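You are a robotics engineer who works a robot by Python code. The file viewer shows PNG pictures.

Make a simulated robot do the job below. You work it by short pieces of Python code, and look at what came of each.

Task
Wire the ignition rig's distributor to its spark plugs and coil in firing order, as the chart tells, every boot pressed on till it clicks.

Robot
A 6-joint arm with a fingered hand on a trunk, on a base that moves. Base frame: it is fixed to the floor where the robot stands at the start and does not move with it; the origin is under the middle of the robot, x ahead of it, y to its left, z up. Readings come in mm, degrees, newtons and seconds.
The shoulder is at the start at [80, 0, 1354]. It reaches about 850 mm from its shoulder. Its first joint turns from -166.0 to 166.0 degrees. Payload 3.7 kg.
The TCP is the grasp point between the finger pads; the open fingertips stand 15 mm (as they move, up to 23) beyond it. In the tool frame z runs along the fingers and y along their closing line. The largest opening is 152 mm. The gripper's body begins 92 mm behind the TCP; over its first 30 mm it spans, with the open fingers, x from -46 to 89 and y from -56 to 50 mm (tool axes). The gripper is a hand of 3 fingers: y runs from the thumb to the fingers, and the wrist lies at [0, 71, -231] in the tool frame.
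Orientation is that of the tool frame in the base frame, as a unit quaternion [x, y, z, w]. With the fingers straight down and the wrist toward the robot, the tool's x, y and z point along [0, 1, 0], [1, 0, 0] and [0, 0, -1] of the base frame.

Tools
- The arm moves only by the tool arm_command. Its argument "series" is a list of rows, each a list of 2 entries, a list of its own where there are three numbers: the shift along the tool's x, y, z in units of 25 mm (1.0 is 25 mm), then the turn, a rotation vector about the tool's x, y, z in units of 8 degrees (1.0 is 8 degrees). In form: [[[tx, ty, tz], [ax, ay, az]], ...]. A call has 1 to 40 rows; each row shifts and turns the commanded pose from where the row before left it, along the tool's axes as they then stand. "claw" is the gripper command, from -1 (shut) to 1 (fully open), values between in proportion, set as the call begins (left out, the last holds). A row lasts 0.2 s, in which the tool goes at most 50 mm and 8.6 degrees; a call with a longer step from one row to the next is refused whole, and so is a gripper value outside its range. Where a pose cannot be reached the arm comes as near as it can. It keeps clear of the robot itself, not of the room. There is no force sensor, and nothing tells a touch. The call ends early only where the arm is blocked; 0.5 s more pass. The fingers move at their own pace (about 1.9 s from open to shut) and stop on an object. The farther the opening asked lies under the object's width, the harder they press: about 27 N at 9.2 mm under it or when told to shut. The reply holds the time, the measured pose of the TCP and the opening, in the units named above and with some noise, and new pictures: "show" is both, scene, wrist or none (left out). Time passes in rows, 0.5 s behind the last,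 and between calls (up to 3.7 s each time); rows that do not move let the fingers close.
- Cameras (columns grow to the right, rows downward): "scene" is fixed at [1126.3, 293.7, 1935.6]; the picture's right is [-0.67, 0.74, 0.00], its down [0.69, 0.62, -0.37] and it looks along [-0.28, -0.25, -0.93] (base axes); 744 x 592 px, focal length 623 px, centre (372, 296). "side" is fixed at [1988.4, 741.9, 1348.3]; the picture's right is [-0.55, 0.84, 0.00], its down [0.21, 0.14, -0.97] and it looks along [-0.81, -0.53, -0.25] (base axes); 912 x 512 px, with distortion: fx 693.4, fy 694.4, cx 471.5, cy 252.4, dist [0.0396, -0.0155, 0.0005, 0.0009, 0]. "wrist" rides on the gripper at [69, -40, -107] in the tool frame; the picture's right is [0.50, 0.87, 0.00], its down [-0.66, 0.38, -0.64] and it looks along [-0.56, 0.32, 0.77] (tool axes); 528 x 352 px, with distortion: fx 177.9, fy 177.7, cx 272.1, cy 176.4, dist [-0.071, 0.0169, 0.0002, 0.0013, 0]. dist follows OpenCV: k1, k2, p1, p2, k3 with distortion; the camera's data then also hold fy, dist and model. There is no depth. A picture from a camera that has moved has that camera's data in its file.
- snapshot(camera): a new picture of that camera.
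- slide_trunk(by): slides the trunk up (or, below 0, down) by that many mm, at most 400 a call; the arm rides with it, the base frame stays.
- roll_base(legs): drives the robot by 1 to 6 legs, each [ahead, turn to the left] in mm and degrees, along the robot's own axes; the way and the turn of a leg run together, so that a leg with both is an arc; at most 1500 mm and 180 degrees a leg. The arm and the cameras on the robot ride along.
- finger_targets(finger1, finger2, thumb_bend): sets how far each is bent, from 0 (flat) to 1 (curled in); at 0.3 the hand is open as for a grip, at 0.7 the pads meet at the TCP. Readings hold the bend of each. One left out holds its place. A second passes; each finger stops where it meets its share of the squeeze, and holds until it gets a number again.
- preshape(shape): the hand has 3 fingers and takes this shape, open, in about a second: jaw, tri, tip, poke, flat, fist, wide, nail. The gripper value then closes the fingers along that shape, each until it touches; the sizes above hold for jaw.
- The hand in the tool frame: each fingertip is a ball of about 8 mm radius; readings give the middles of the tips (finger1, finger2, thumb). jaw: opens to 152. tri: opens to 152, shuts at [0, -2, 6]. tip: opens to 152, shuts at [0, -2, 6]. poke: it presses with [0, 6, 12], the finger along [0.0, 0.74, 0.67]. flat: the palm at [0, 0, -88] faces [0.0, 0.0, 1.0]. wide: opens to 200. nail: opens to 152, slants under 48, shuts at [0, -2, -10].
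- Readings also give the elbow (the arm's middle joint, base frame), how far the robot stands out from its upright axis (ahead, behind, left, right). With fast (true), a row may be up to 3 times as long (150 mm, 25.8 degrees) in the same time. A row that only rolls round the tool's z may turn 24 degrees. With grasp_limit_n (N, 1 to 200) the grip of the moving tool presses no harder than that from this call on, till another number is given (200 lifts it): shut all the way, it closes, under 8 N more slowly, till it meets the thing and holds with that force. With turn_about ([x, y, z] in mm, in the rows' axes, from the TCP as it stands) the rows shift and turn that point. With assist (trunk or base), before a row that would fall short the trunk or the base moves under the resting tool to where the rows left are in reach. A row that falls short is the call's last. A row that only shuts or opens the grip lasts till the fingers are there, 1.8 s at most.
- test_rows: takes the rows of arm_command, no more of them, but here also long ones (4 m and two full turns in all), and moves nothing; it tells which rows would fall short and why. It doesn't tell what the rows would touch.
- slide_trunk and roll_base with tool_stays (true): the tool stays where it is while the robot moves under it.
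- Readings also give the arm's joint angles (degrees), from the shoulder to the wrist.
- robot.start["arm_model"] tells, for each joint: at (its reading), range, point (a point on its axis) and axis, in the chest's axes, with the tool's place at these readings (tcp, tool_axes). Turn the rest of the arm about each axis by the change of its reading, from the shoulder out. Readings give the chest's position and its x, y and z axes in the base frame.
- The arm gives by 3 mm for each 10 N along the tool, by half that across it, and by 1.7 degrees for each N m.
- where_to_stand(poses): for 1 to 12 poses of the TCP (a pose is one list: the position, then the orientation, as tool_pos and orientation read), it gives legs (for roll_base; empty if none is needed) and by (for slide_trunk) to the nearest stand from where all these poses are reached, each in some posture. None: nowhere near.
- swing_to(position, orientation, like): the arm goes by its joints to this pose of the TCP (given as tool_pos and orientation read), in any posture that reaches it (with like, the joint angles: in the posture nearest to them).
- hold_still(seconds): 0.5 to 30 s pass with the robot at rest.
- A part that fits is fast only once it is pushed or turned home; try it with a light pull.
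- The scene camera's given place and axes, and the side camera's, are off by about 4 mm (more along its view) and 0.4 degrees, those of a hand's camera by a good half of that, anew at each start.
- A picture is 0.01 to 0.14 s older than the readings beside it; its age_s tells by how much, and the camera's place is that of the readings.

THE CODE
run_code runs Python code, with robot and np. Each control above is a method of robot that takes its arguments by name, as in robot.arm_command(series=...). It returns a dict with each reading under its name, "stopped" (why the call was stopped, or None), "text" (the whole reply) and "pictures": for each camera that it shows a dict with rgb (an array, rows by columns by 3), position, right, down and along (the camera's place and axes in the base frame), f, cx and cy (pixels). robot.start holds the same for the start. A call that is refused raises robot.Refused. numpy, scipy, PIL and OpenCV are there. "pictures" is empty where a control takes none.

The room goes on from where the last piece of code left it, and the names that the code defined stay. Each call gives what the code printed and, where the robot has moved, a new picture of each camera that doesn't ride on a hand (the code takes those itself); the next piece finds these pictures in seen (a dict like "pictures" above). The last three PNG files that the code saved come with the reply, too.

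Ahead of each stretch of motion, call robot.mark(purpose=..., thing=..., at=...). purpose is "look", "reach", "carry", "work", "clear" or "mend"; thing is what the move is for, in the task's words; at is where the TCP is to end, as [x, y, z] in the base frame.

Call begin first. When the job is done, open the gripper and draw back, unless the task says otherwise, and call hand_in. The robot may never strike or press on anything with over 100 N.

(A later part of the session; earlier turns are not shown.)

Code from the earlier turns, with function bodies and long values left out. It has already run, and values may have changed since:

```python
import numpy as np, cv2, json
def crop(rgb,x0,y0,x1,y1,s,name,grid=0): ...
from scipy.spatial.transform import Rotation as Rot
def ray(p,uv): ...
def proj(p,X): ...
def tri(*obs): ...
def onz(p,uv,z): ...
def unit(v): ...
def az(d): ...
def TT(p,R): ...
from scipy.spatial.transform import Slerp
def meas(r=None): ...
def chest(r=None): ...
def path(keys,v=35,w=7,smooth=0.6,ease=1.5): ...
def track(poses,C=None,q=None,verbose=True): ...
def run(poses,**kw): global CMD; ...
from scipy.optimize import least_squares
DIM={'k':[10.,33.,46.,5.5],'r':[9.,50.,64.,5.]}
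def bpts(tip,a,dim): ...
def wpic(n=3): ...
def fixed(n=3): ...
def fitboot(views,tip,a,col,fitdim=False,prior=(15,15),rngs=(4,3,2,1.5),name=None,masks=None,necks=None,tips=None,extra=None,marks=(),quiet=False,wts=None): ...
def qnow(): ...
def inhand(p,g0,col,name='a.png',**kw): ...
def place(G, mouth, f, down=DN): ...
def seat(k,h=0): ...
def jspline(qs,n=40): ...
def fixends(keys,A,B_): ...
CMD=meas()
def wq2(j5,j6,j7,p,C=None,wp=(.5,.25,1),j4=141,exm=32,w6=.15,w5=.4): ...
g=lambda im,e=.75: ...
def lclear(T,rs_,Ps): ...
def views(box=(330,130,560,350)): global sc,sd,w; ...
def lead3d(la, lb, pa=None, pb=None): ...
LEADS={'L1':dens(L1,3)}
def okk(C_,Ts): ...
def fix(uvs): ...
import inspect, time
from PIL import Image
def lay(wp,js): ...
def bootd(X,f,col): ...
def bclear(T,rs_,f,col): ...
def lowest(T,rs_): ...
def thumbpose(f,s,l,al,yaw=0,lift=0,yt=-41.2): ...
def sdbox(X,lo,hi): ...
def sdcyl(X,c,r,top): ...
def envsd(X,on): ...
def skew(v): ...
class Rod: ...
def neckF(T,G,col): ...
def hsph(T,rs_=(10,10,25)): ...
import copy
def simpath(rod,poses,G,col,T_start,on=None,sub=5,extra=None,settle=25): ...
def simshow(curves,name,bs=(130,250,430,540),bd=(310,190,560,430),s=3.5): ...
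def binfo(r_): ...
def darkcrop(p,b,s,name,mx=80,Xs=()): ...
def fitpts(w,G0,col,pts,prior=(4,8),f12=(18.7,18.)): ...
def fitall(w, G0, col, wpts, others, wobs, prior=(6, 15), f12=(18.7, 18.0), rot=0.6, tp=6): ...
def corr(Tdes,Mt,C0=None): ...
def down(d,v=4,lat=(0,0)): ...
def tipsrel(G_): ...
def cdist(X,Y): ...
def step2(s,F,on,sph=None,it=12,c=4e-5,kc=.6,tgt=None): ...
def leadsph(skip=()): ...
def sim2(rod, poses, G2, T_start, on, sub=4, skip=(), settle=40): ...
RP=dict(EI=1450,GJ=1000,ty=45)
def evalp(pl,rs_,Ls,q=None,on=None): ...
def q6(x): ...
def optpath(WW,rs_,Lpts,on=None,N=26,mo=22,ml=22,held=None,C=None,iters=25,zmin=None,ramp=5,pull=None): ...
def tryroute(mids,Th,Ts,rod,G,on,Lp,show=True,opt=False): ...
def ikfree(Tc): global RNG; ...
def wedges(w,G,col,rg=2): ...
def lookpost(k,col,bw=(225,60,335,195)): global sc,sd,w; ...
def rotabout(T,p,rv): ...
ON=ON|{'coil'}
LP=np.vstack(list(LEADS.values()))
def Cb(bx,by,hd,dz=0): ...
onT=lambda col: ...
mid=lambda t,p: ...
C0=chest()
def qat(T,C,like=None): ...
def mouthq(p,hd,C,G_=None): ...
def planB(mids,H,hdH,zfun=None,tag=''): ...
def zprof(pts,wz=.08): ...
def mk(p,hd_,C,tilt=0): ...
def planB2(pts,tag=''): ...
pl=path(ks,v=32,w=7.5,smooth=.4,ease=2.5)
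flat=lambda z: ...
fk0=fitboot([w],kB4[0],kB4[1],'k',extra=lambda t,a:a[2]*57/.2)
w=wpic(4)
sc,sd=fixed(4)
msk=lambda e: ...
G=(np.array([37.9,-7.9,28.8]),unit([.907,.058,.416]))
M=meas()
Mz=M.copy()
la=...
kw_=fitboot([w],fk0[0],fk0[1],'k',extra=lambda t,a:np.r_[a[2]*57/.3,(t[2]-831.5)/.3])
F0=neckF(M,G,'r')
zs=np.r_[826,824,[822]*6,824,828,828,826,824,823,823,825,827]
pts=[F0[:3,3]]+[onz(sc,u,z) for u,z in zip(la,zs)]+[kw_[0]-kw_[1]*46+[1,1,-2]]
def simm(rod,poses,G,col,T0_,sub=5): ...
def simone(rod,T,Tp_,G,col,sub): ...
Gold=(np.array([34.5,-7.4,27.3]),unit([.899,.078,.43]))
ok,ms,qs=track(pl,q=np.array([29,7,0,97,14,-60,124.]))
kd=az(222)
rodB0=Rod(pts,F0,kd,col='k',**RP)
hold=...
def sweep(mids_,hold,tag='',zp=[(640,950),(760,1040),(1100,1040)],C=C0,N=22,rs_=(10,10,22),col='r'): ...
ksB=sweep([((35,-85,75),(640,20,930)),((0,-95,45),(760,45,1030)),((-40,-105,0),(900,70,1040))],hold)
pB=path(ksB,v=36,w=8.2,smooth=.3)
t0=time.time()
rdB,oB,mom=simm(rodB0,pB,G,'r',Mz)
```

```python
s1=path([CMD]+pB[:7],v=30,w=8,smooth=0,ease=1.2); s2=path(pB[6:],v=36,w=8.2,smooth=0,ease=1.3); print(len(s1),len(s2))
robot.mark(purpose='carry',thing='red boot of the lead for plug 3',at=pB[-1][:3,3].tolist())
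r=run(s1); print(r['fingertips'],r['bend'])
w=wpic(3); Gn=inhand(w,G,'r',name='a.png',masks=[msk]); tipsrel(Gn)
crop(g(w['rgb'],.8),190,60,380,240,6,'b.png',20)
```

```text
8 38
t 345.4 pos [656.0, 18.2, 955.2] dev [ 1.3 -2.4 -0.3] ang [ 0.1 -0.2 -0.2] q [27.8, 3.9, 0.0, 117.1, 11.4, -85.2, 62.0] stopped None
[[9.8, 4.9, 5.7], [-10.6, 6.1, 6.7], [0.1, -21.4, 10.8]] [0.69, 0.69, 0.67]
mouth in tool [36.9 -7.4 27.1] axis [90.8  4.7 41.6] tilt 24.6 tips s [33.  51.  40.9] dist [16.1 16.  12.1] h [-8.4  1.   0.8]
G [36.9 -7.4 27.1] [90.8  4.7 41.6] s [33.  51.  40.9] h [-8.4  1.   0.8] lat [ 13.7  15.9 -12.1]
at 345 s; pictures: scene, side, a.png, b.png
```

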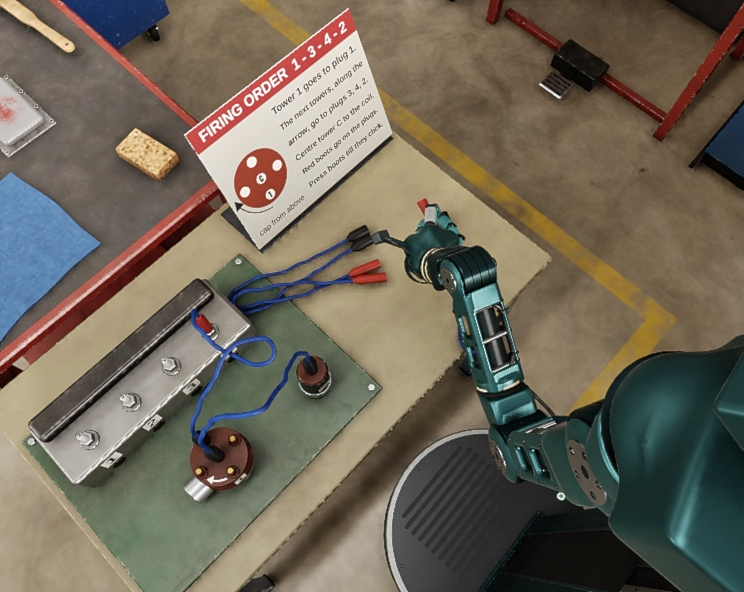

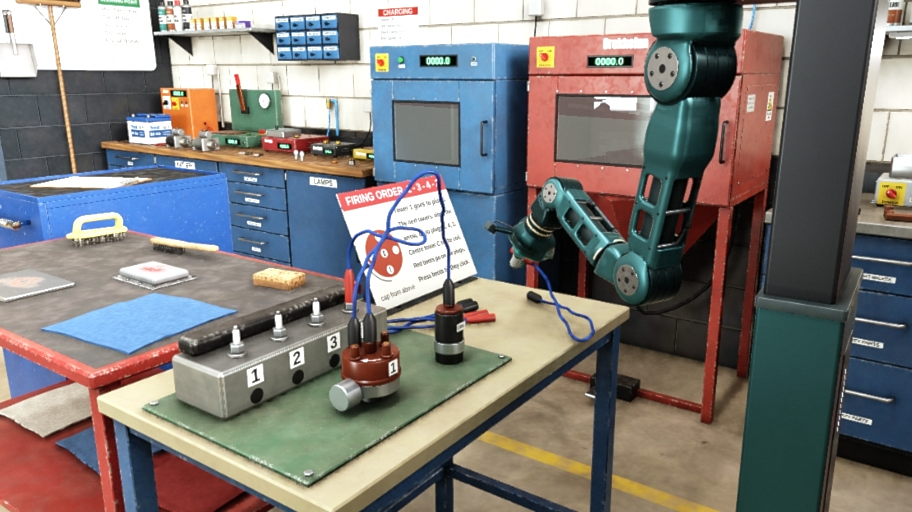

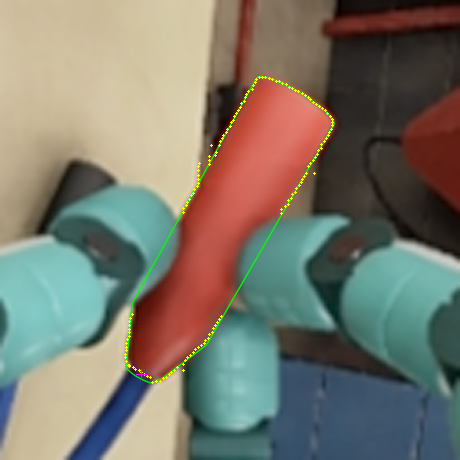

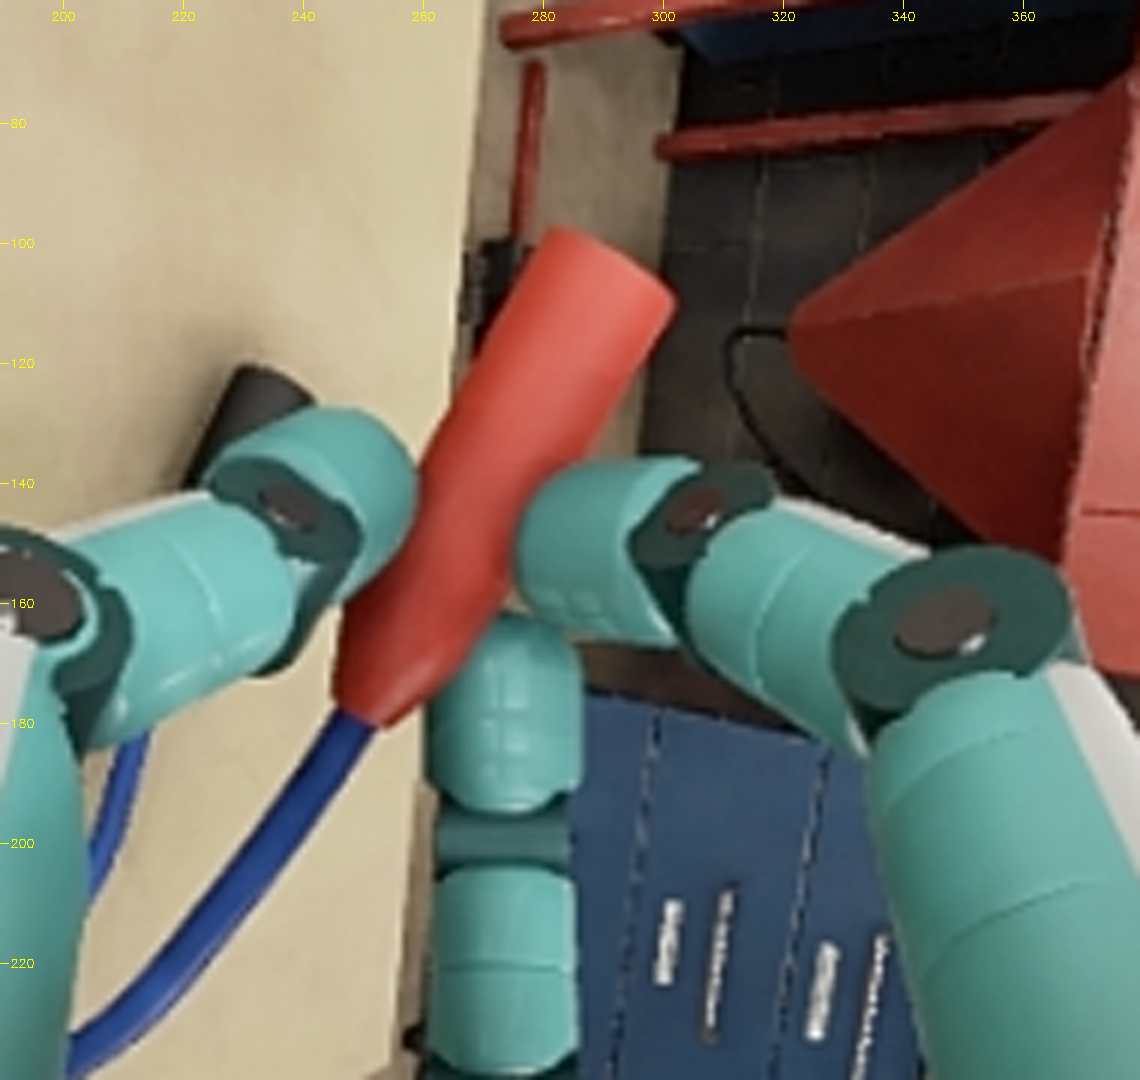

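```python
r=run(s2); print(r['fingertips'])
sc,sd=fixed(3); w=wpic(3)
Image.fromarray(g(w['rgb'],.8)).resize((1056,704),Image.LANCZOS).save('c.png')
crop(g(sc['rgb'],.8),0,330,330,592,4,'a.png',50)
crop(g(sd['rgb'],.8),130,130,530,480,3,'b.png',50)
```

```text
t 353.5 pos [1360.2, -36.9, 1081.9] dev [ 0.8 -4.7  1. ] ang [-0.2 -0.1 -0.1] q [-62.8, 44.8, 0.0, 61.1, -74.6, -95.8, -33.6] stopped None
[[9.8, 4.9, 5.7], [-10.4, 6.9, 4.7], [0.1, -21.4, 10.8]]
at 354 s; pictures: scene, side, c.png, a.png, b.png
```

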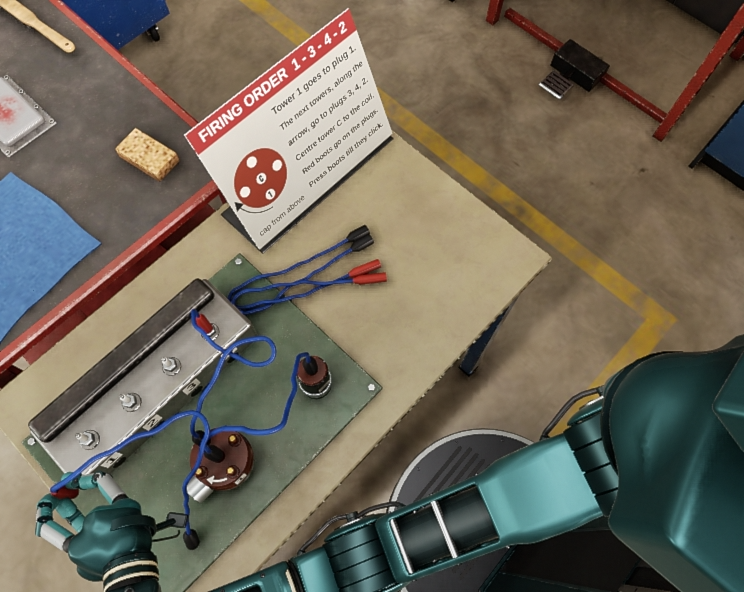

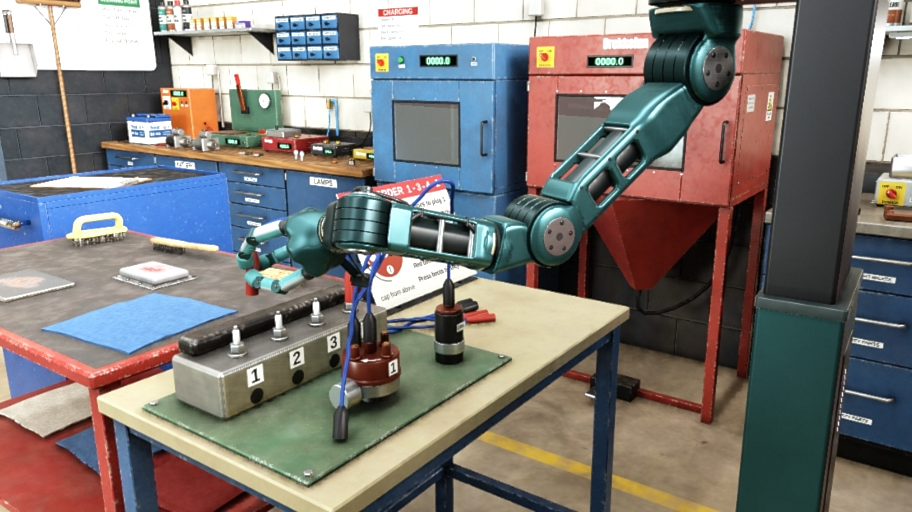

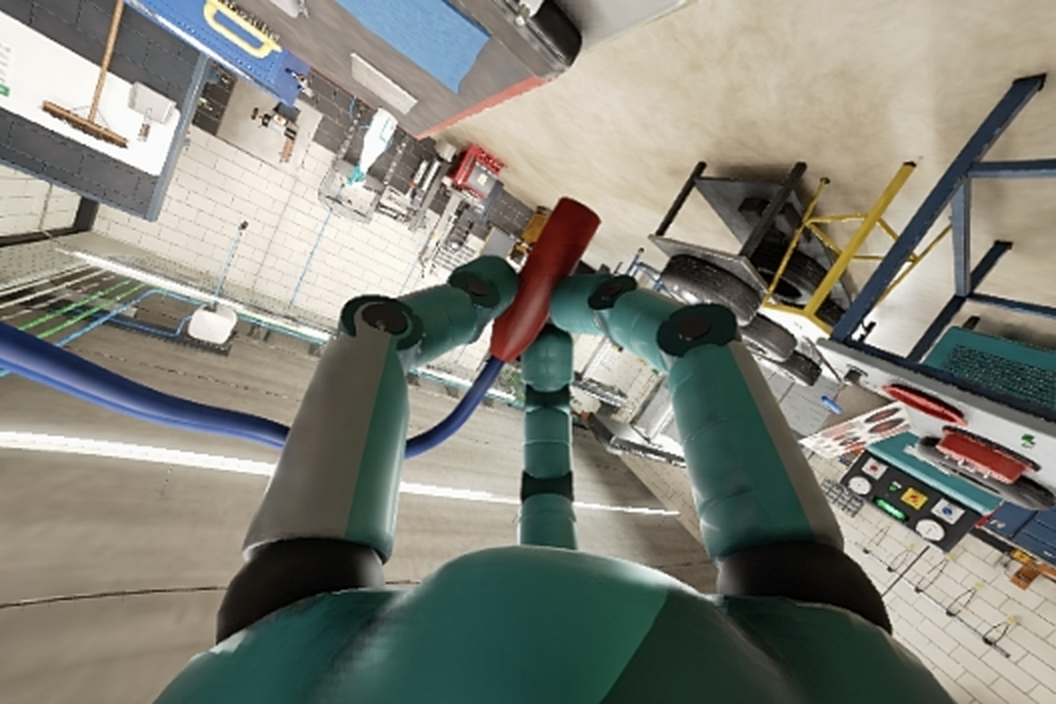

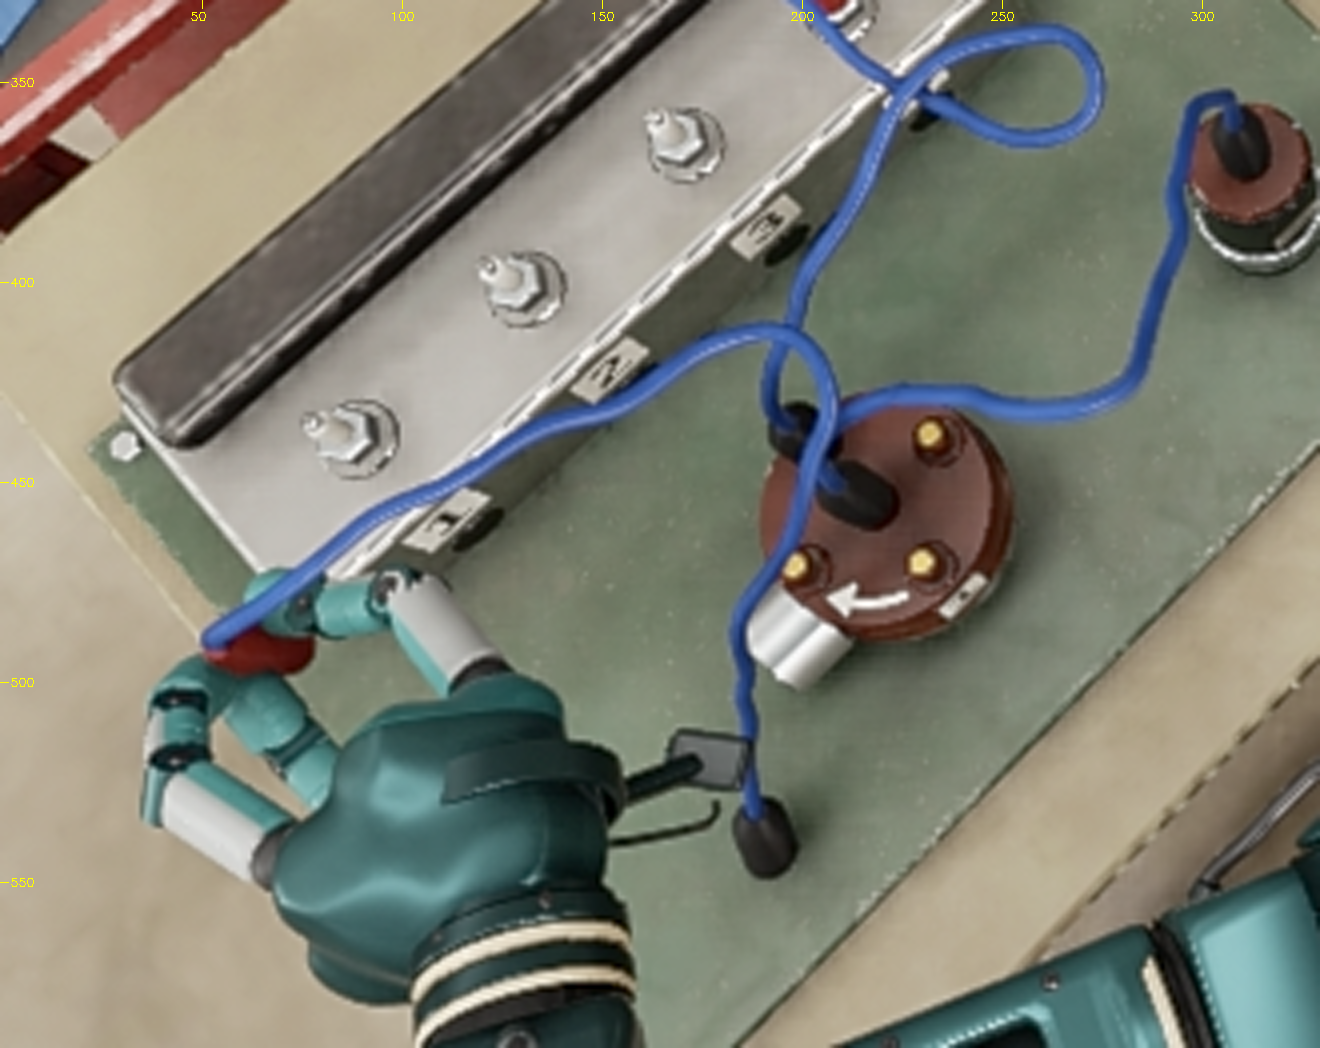

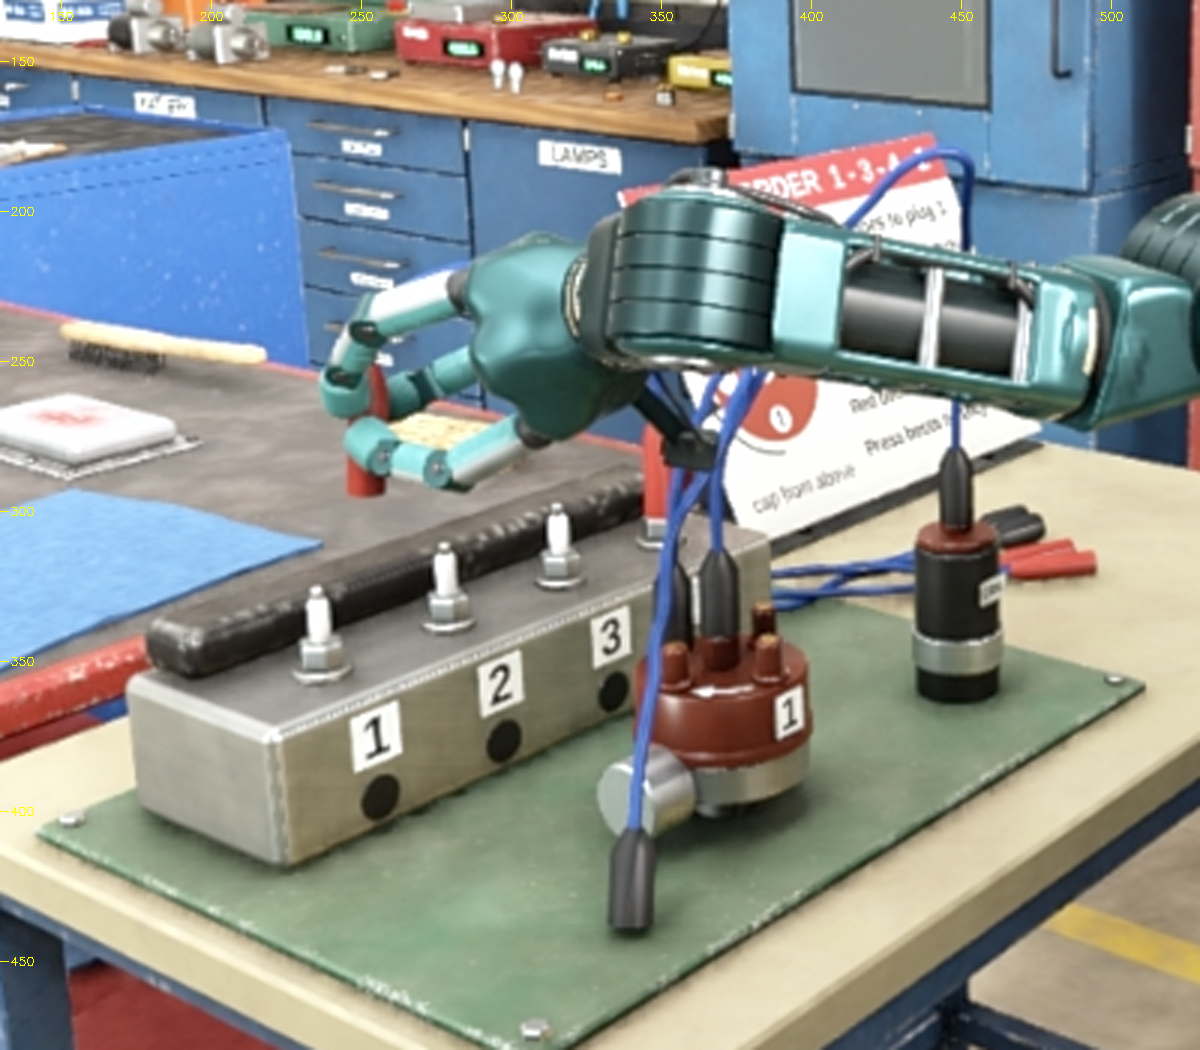

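```python
def ovl(curves,name,bs=(20,330,340,570),bd=(220,150,500,460),s=3):
    ims=[]
    for p,b,k in ((sc,bs,s),(sd,bd,s*(bs[3]-bs[1])/(bd[3]-bd[1]))):
        im=cv2.resize(np.ascontiguousarray(g(p['rgb'],.8)[b[1]:b[3],b[0]:b[2]]),None,fx=k,fy=k,interpolation=cv2.INTER_CUBIC)
        for i,X in enumerate(curves):
            col=[(255,255,0),(0,255,0),(255,0,255),(255,128,0),(0,255,255),(255,255,255)][i%6]; uv=((np.array([proj(p,x) for x in X])-b[:2]+.5)*k).astype(np.int32); cv2.polylines(im,[uv],False,col,1)
        ims.append(im)
    h=min(i.shape[0] for i in ims); Image.fromarray(np.hstack([i[:h] for i in ims])).save(name)
ovl([oB[-1],LEADS['L2'],LEADS['L1']],'a.png',s=3.4)
print(oB[-1][::5].round().astype(int).tolist())
print(tri((sc,(187.5,533)),(sd,(341,406))),tri((sc,(280,427)),(sd,(450,182))),tri((sc,(205,425)),(sd,(380,253))))
crop(g(sd['rgb'],.8),330,160,470,340,7,'b.png',10)
```

```text
[[1351, -42, 1108], [1344, -18, 1142], [1322, 15, 1155], [1303, 53, 1152], [1288, 90, 1139], [1270, 127, 1131], [1275, 149, 1101], [1295, 136, 1066], [1309, 115, 1032], [1318, 98, 994], [1324, 90, 953], [1328, 83, 912], [1330, 73, 874]]
(array([1315. ,   69.7,  875.8]), [np.float64(0.6943665925418636), np.float64(0.6943665925415649)]) (array([1107.9,  126.4, 1182.7]), [np.float64(1.0824037122379566), np.float64(1.082403712237938)]) (array([1170.1,   26.2, 1069.6]), [np.float64(3.348337846725627), np.float64(3.3483378467258293)])
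at 354 s; pictures: a.png, b.png
```

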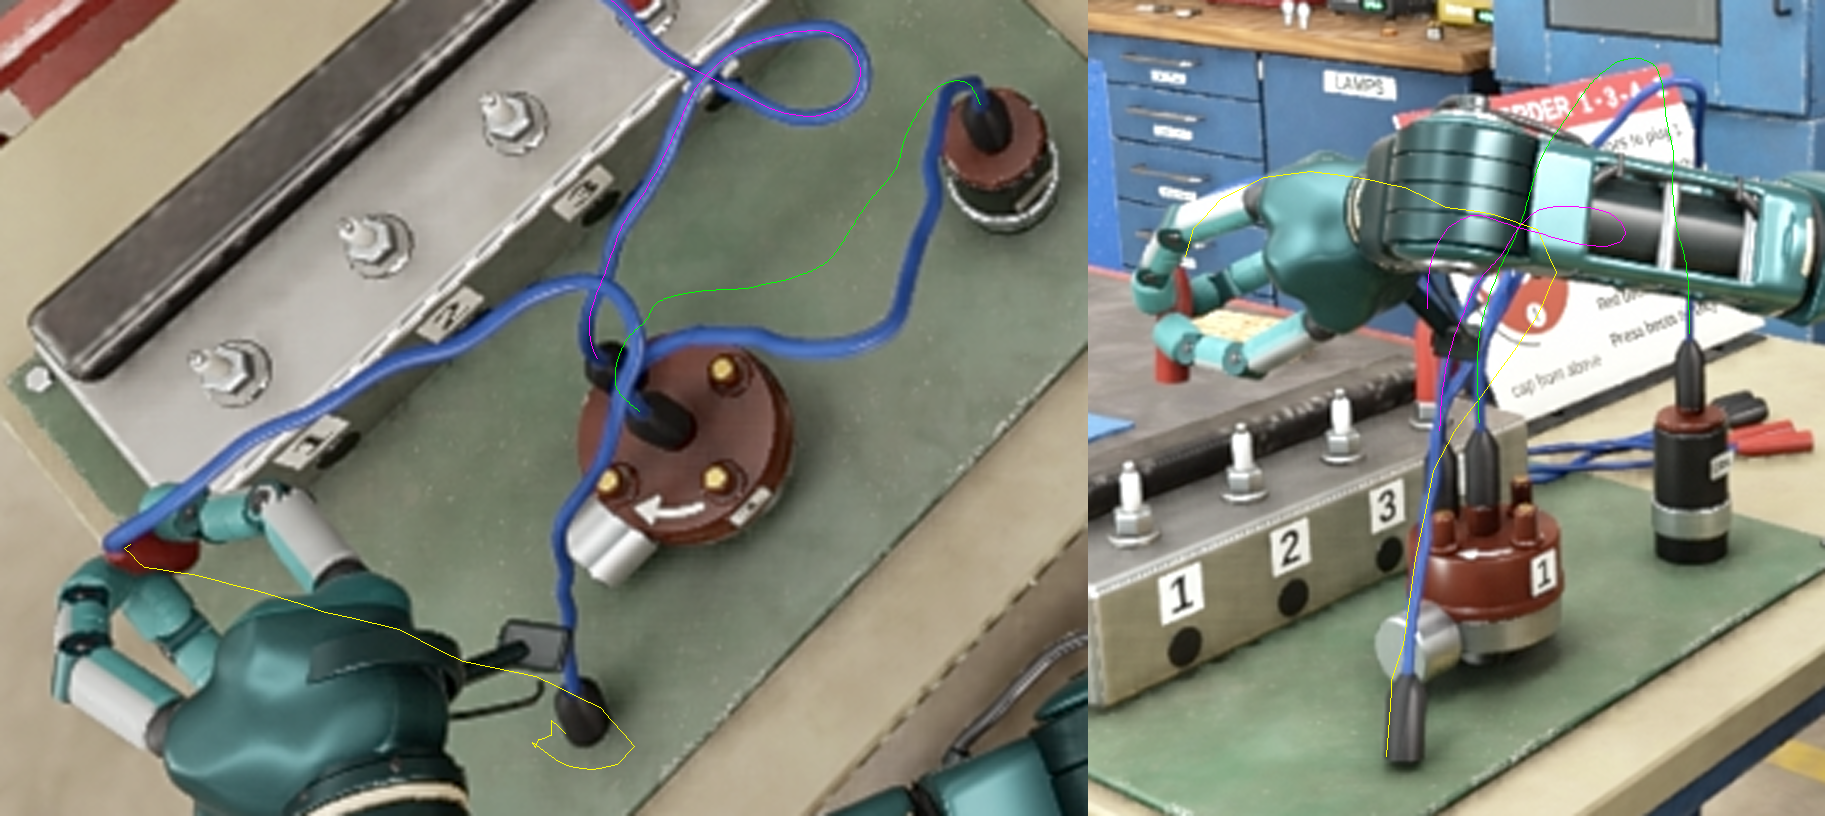

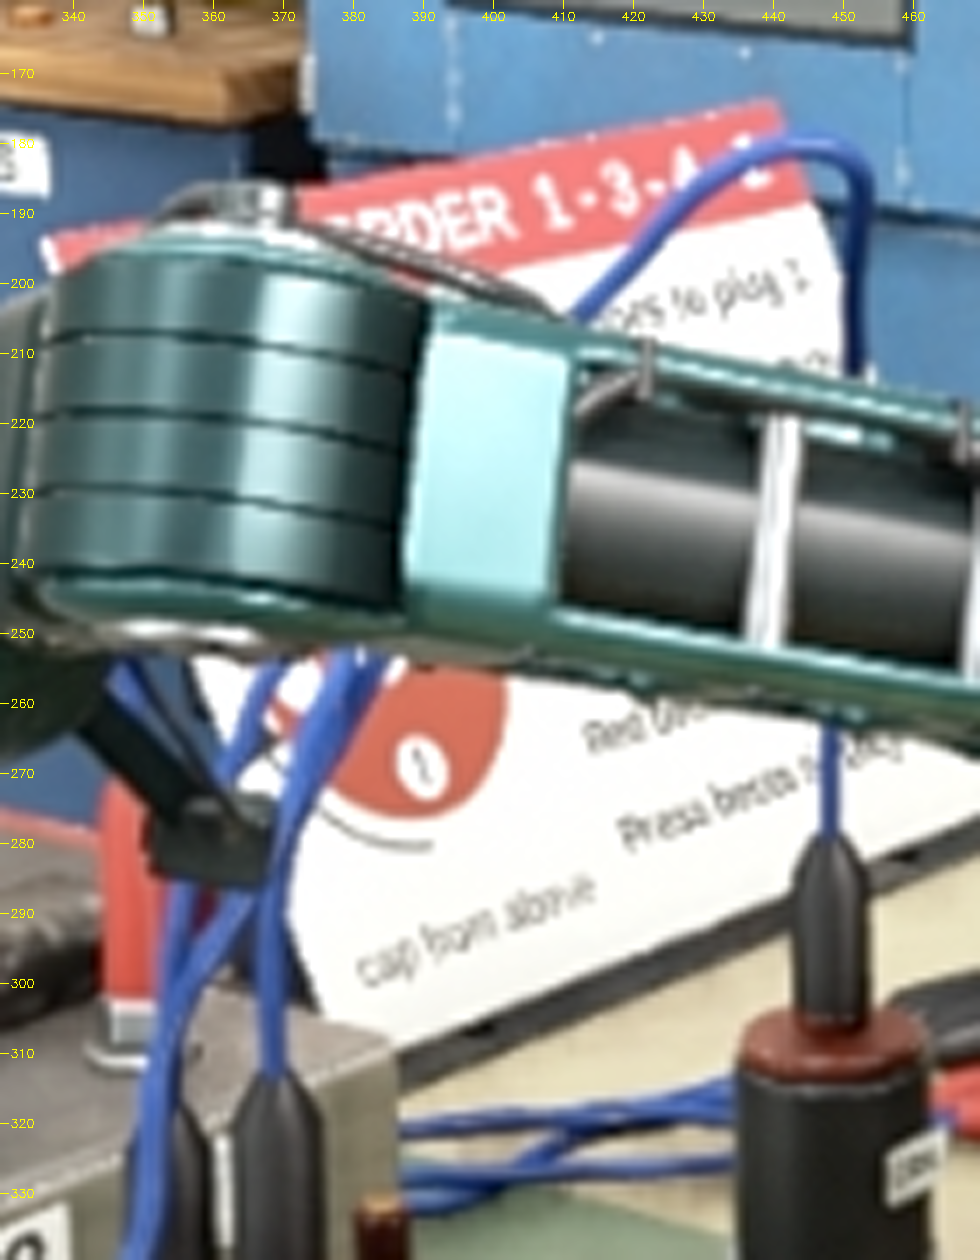

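```python
robot.mark(purpose='carry',thing='red boot of the lead for plug 3',at=place(G,seat('p3'),-139)[:3,3].tolist())
r=robot.roll_base(legs=[[91,89.3],[207,0]],tool_stays=True); print(r['text']); LAST=r
sc,sd=fixed(3); w=wpic(3)
Image.fromarray(g(w['rgb'],.8)).resize((1056,704),Image.LANCZOS).save('c.png')
crop(g(sc['rgb'],.8),0,330,330,592,4,'a.png',20)
crop(g(sd['rgb'],.8),200,130,500,480,4,'b.png',20)
```

```text
time_s: 371.0
tool_pos: [1362.1, -36.2, 1082.0]
orientation: [0.496, 0.679, -0.346, 0.417]
gripper_width: 13.7
shape: fingers
bend: [0.69, 0.69, 0.67]
fingertips: [[7.3, 6.3, 6.4], [-10.4, 6.9, 4.7], [0.1, -21.4, 10.8]]
joint angles: [63.7, 6.6, 0.0, 127.0, -52.8, -77.7, -71.8]
elbow: [1282.4, 379.6, 1015.6]
trunk travel left (down, up): [-714.0, 126.0]
robot x, y, heading: [1168.3, 440.1, -0.0]
stands out: [268.0, 268.0, 304.0, 510.0]
chest position: [1170.3, 443.3, 1352.3]
chest axes: [[1.0, 0.0015, 0.0], [-0.0015, 1.0, 0.0], [0.0, 0.0, 1.0]]
at 371 s; pictures: scene, side, c.png, a.png, b.png
```

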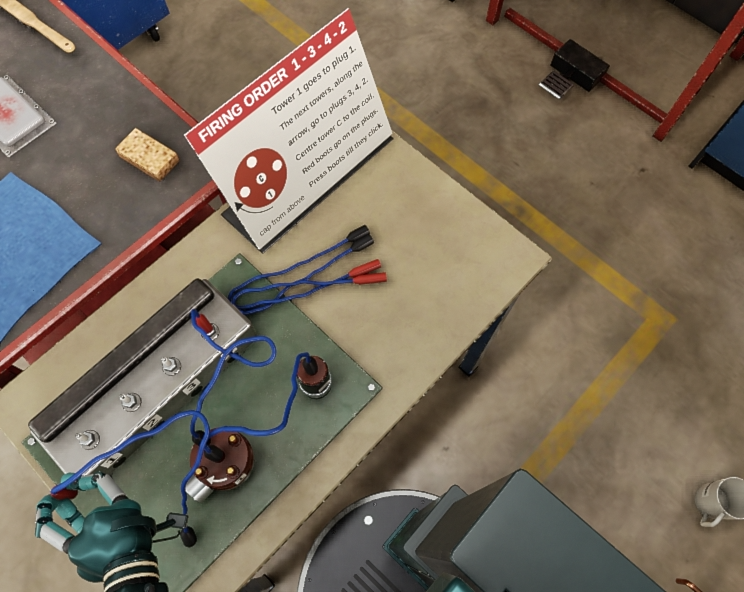

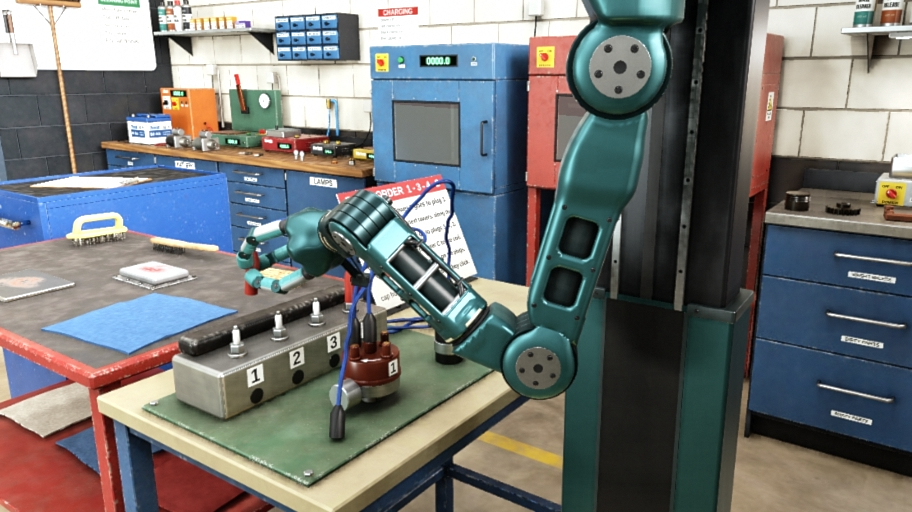

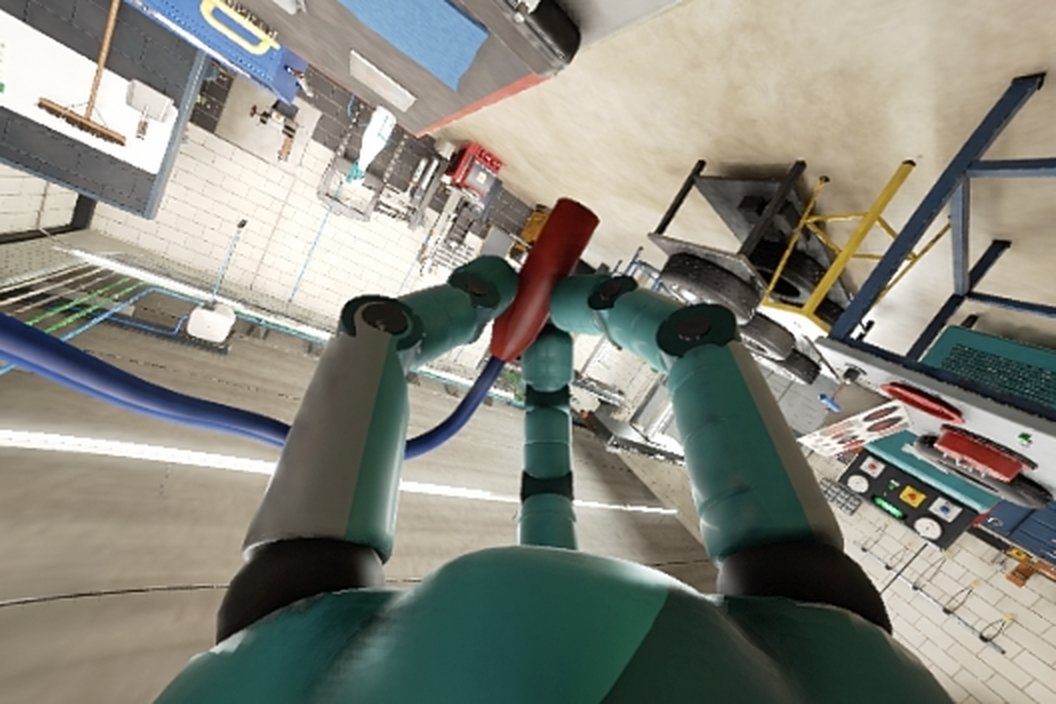

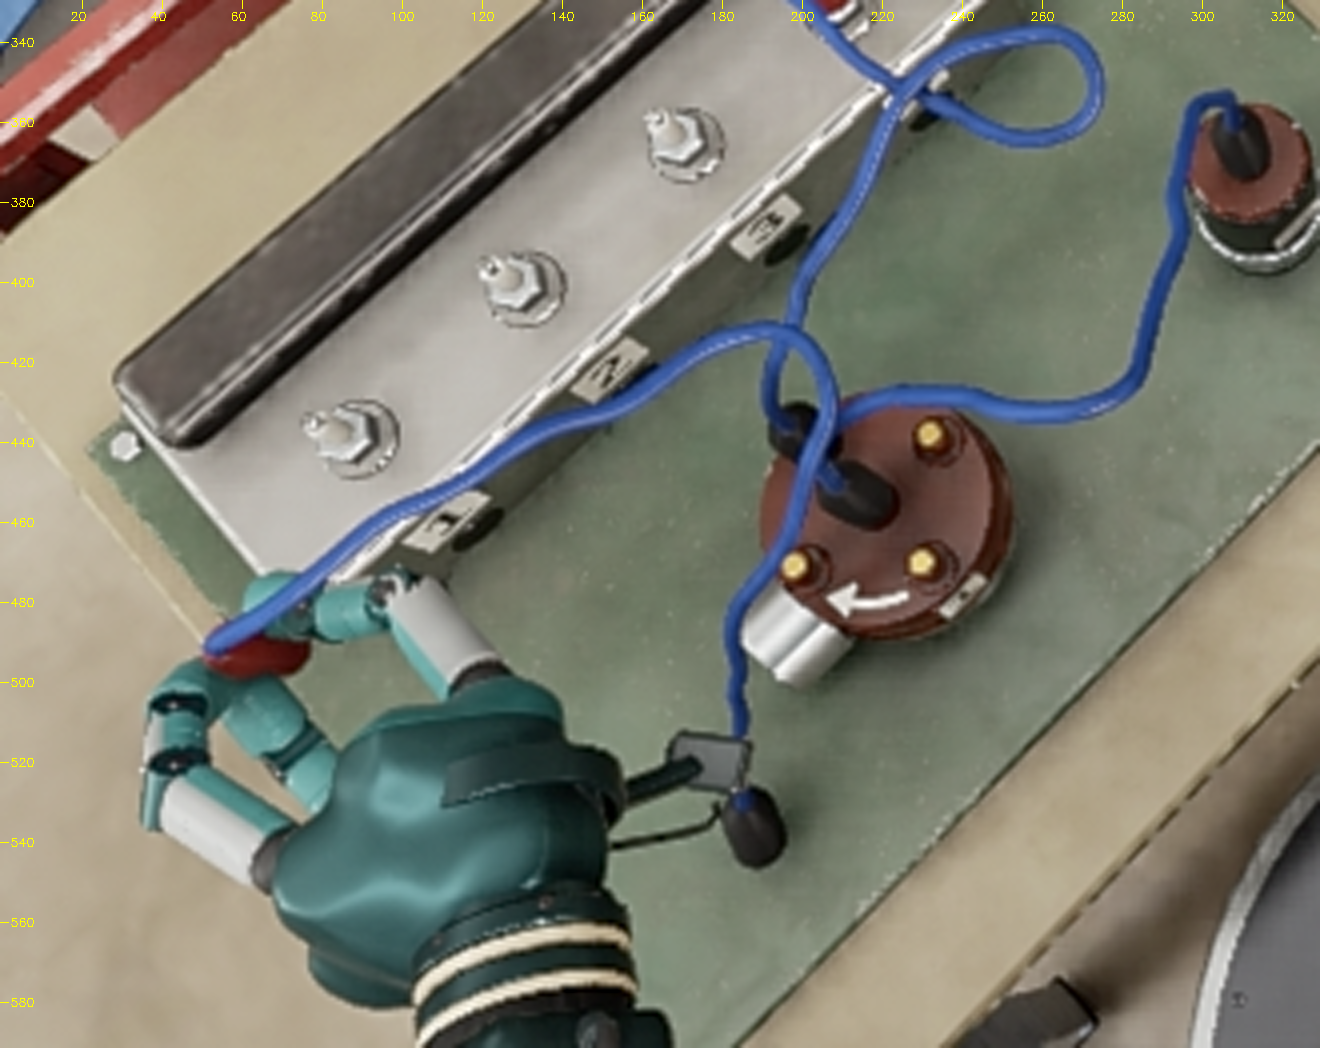

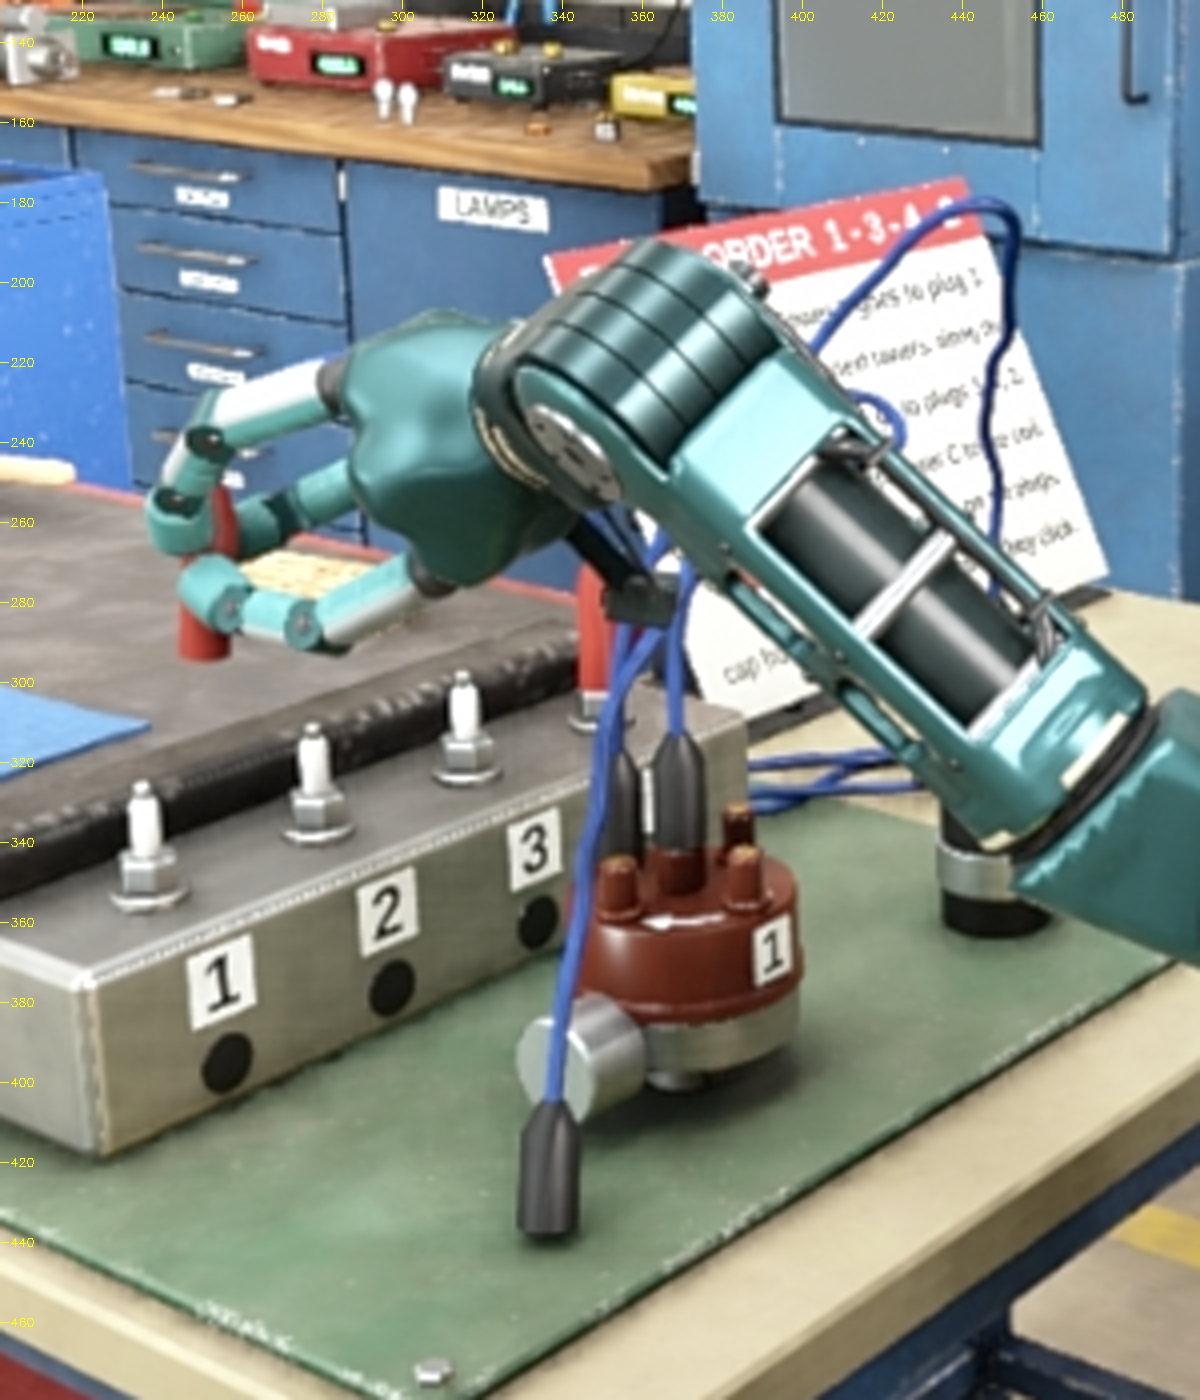

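```python
CMD=meas().copy(); C1=chest(); M=meas()
Gn=inhand(w,G,'r',name='a.png',masks=[msk]); tipsrel(Gn)
def pdist(uv,poly):
    poly=np.array(poly,float); a_=poly[:-1]; d=poly[1:]-a_; t=np.clip(((uv-a_)*d).sum(1)/(d*d).sum(1),0,1); return np.linalg.norm(a_+d*t[:,None]-uv,axis=1).min()
def lift3d(la,z0,ends,others,L=520,n=40,pa=None,ws=.25):
    # depth along the rays of one picture's polyline; others: (view, polyline, from, to) as shares of the points
    pa=pa or sc; l=np.array(la,float); s=np.r_[0,np.cumsum(np.linalg.norm(np.diff(l,axis=0),axis=1))]; t=np.linspace(0,s[-1],n); U=np.c_[np.interp(t,s,l[:,0]),np.interp(t,s,l[:,1])]
    zi=np.interp(t,s,z0); o=pa['position']; Rr=np.array([ray(pa,u)[1] for u in U])
    def P(z): return o+Rr*((z-o[2])/Rr[:,2])[:,None]
    def f(z):
        X=np.vstack([ends[0],P(z),ends[1]]); d=np.diff(X,axis=0); ln=np.linalg.norm(d,axis=1); tn=d/ln[:,None]
        r_=[(np.diff(tn,axis=0)/np.sqrt((ln[1:]+ln[:-1])/2)[:,None]).ravel()*40*ws,[(ln.sum()-L)/4]]
        for pv,poly,i0,i1 in others: r_.append([pdist(proj(pv,x),poly)/1.5 for x in X[1:-1][int(i0*n):int(i1*n)]])
        return np.concatenate(r_)
    s_=least_squares(f,zi,loss='soft_l1'); X=np.vstack([ends[0],P(s_.x),ends[1]]); print('len',round(np.linalg.norm(np.diff(X,axis=0),axis=1).sum()),'cost',round(s_.cost,1),X[::3].round().astype(int).tolist()); return X
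laB=[(54,490),(70,479),(92,461),(112,450),(132,438),(152,432),(172,420),(190,412),(200,414),(206,425),(205,437),(198,458),(192,471),(183,484),(183.5,500),(185,515)]
zB=[1135,1150,1155,1155,1152,1148,1140,1130,1120,1105,1085,1050,1020,985,950,915]
wl=[(249,180),(240,200),(222,219),(203,225),(170,223),(143,217),(110,207),(75,198),(40,184),(0,168),(-60,140)]
sl_=[(384,250),(378,262),(372,273),(362,290),(354,303),(349,325),(346,350),(342,375),(338,405)]
nk=tri((sc,(185.5,529)),(sd,(338,405)))[0]; print(nk)
XB=lift3d(laB,zB,(neckF(M,G,'r')[:3,3],nk),[(w,wl,0,.25),(sd,sl_,.68,1)])
la2=[(208,447),(204,440),(210,432),(225,428),(240,429),(255,432),(270,432),(281,427),(286,414),(290,398),(294,385),(294,375),(297,358),(302,353),(307,356)]
lb2=[(368,305),(369,285),(374,270),(384,252),(402,219),(415,201),(428,187),(440,181),(449,182),(453,190),(451,210),(447,228),(446,240),(449,255),(448,275)]
X2=lead3d(la2,lb2)
ovl([XB,X2],'b.png',s=3.4)
```

```text
mouth in tool [32.3 -6.3 36.2] axis [77.5  8.5 62.6] tilt 38.7 tips s [37.  51.7 42.2] dist [17.5 17.9 11.5] h [-8.6  1.1  1.2]
G [32.3 -6.3 36.2] [77.5  8.5 62.6] s [37.  51.7 42.2] h [-8.6  1.1  1.2] lat [ 15.3  17.8 -11.4]
[1313.5   62.4  874.7]
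len 520 cost 6.1 [[1355, -49, 1101], [1331, -29, 1139], [1307, -26, 1140], [1284, -24, 1136], [1261, -18, 1132], [1238, -11, 1129], [1215, -1, 1125], [1191, 2, 1115], [1169, 7, 1090], [1175, 23, 1053], [1200, 35, 1039], [1227, 43, 1028], [1256, 44, 1001], [1283, 54, 946]]
length 480 [[1195, 24, 991], [1179, 31, 1052], [1159, 55, 1107], [1144, 83, 1154], [1134, 105, 1178], [1122, 120, 1185], [1106, 126, 1176], [1089, 117, 1167], [1072, 104, 1152], [1052, 84, 1116], [1032, 63, 1086], [1010, 48, 1060]]
at 371 s; pictures: a.png, b.png
```

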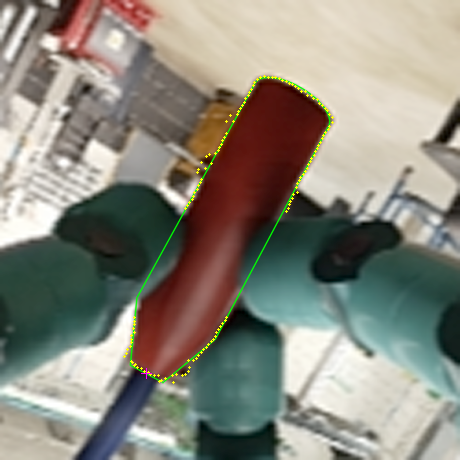

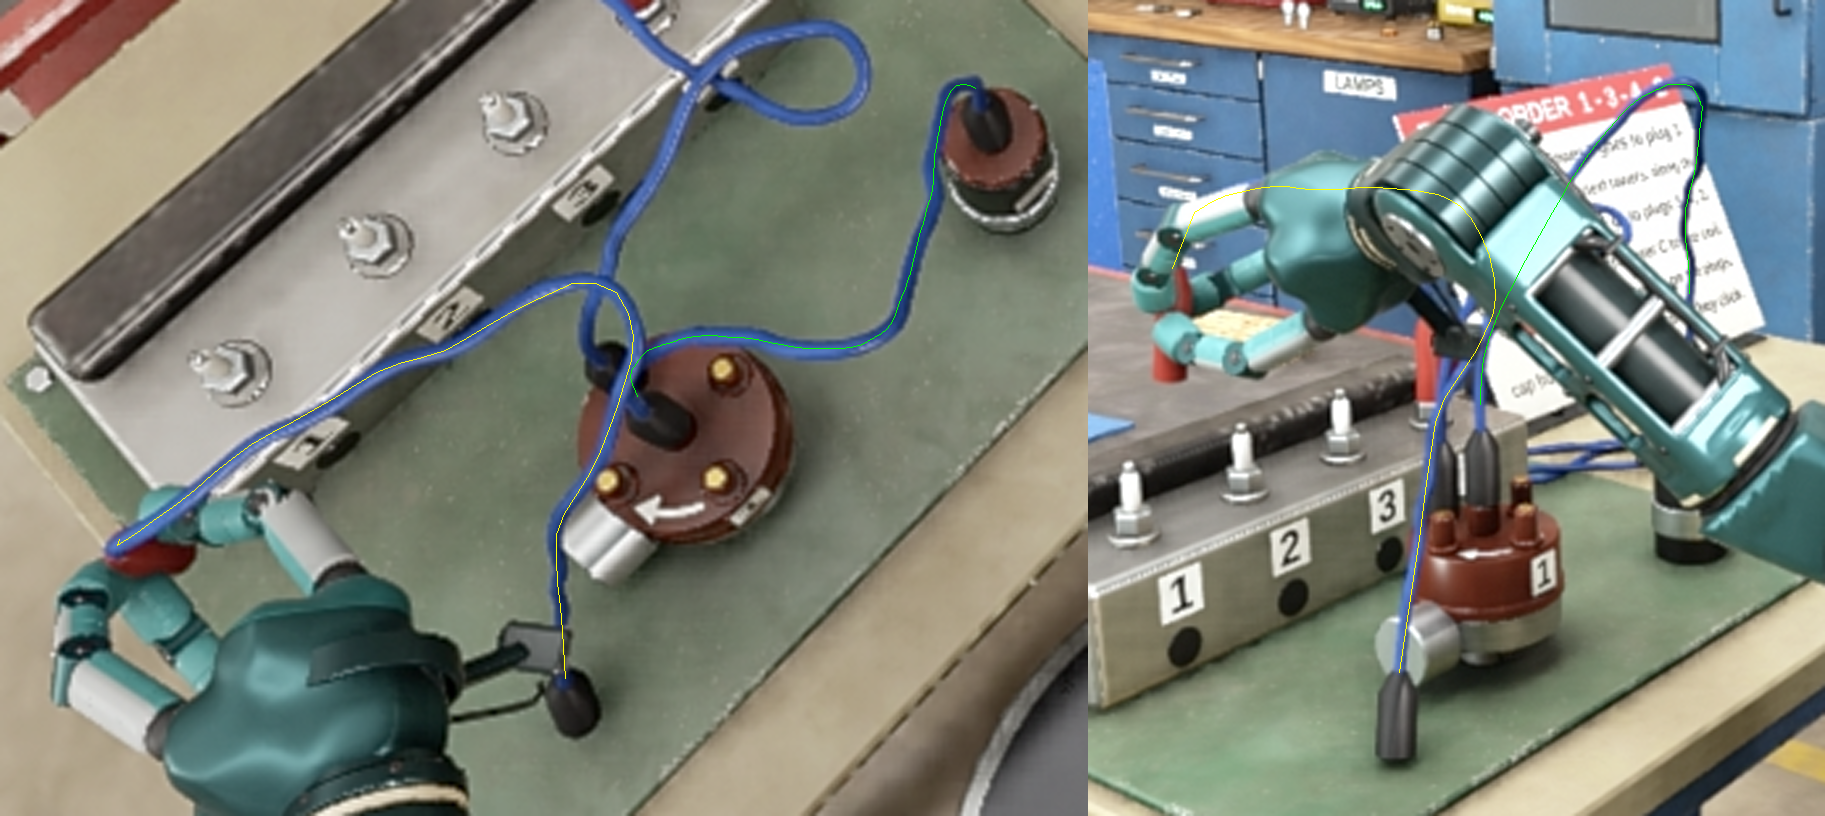

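```python
sc,sd=fixed(5)
Xw=lambda G_,T:bpts(*G_,DIM['r'])@T[:3,:3].T+T[:3,3]
darkcrop(sd,(232,235,272,305),14,'a.png',mx=255,Xs=[Xw(Gn,M),Xw(G,M)])
darkcrop(sc,(40,470,90,515),20,'b.png',mx=255,Xs=[Xw(Gn,M),Xw(G,M)])
```

```text
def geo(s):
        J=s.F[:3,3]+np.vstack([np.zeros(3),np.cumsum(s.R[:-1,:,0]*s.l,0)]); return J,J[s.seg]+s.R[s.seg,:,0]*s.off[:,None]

at 371 s; pictures: a.png, b.png
```

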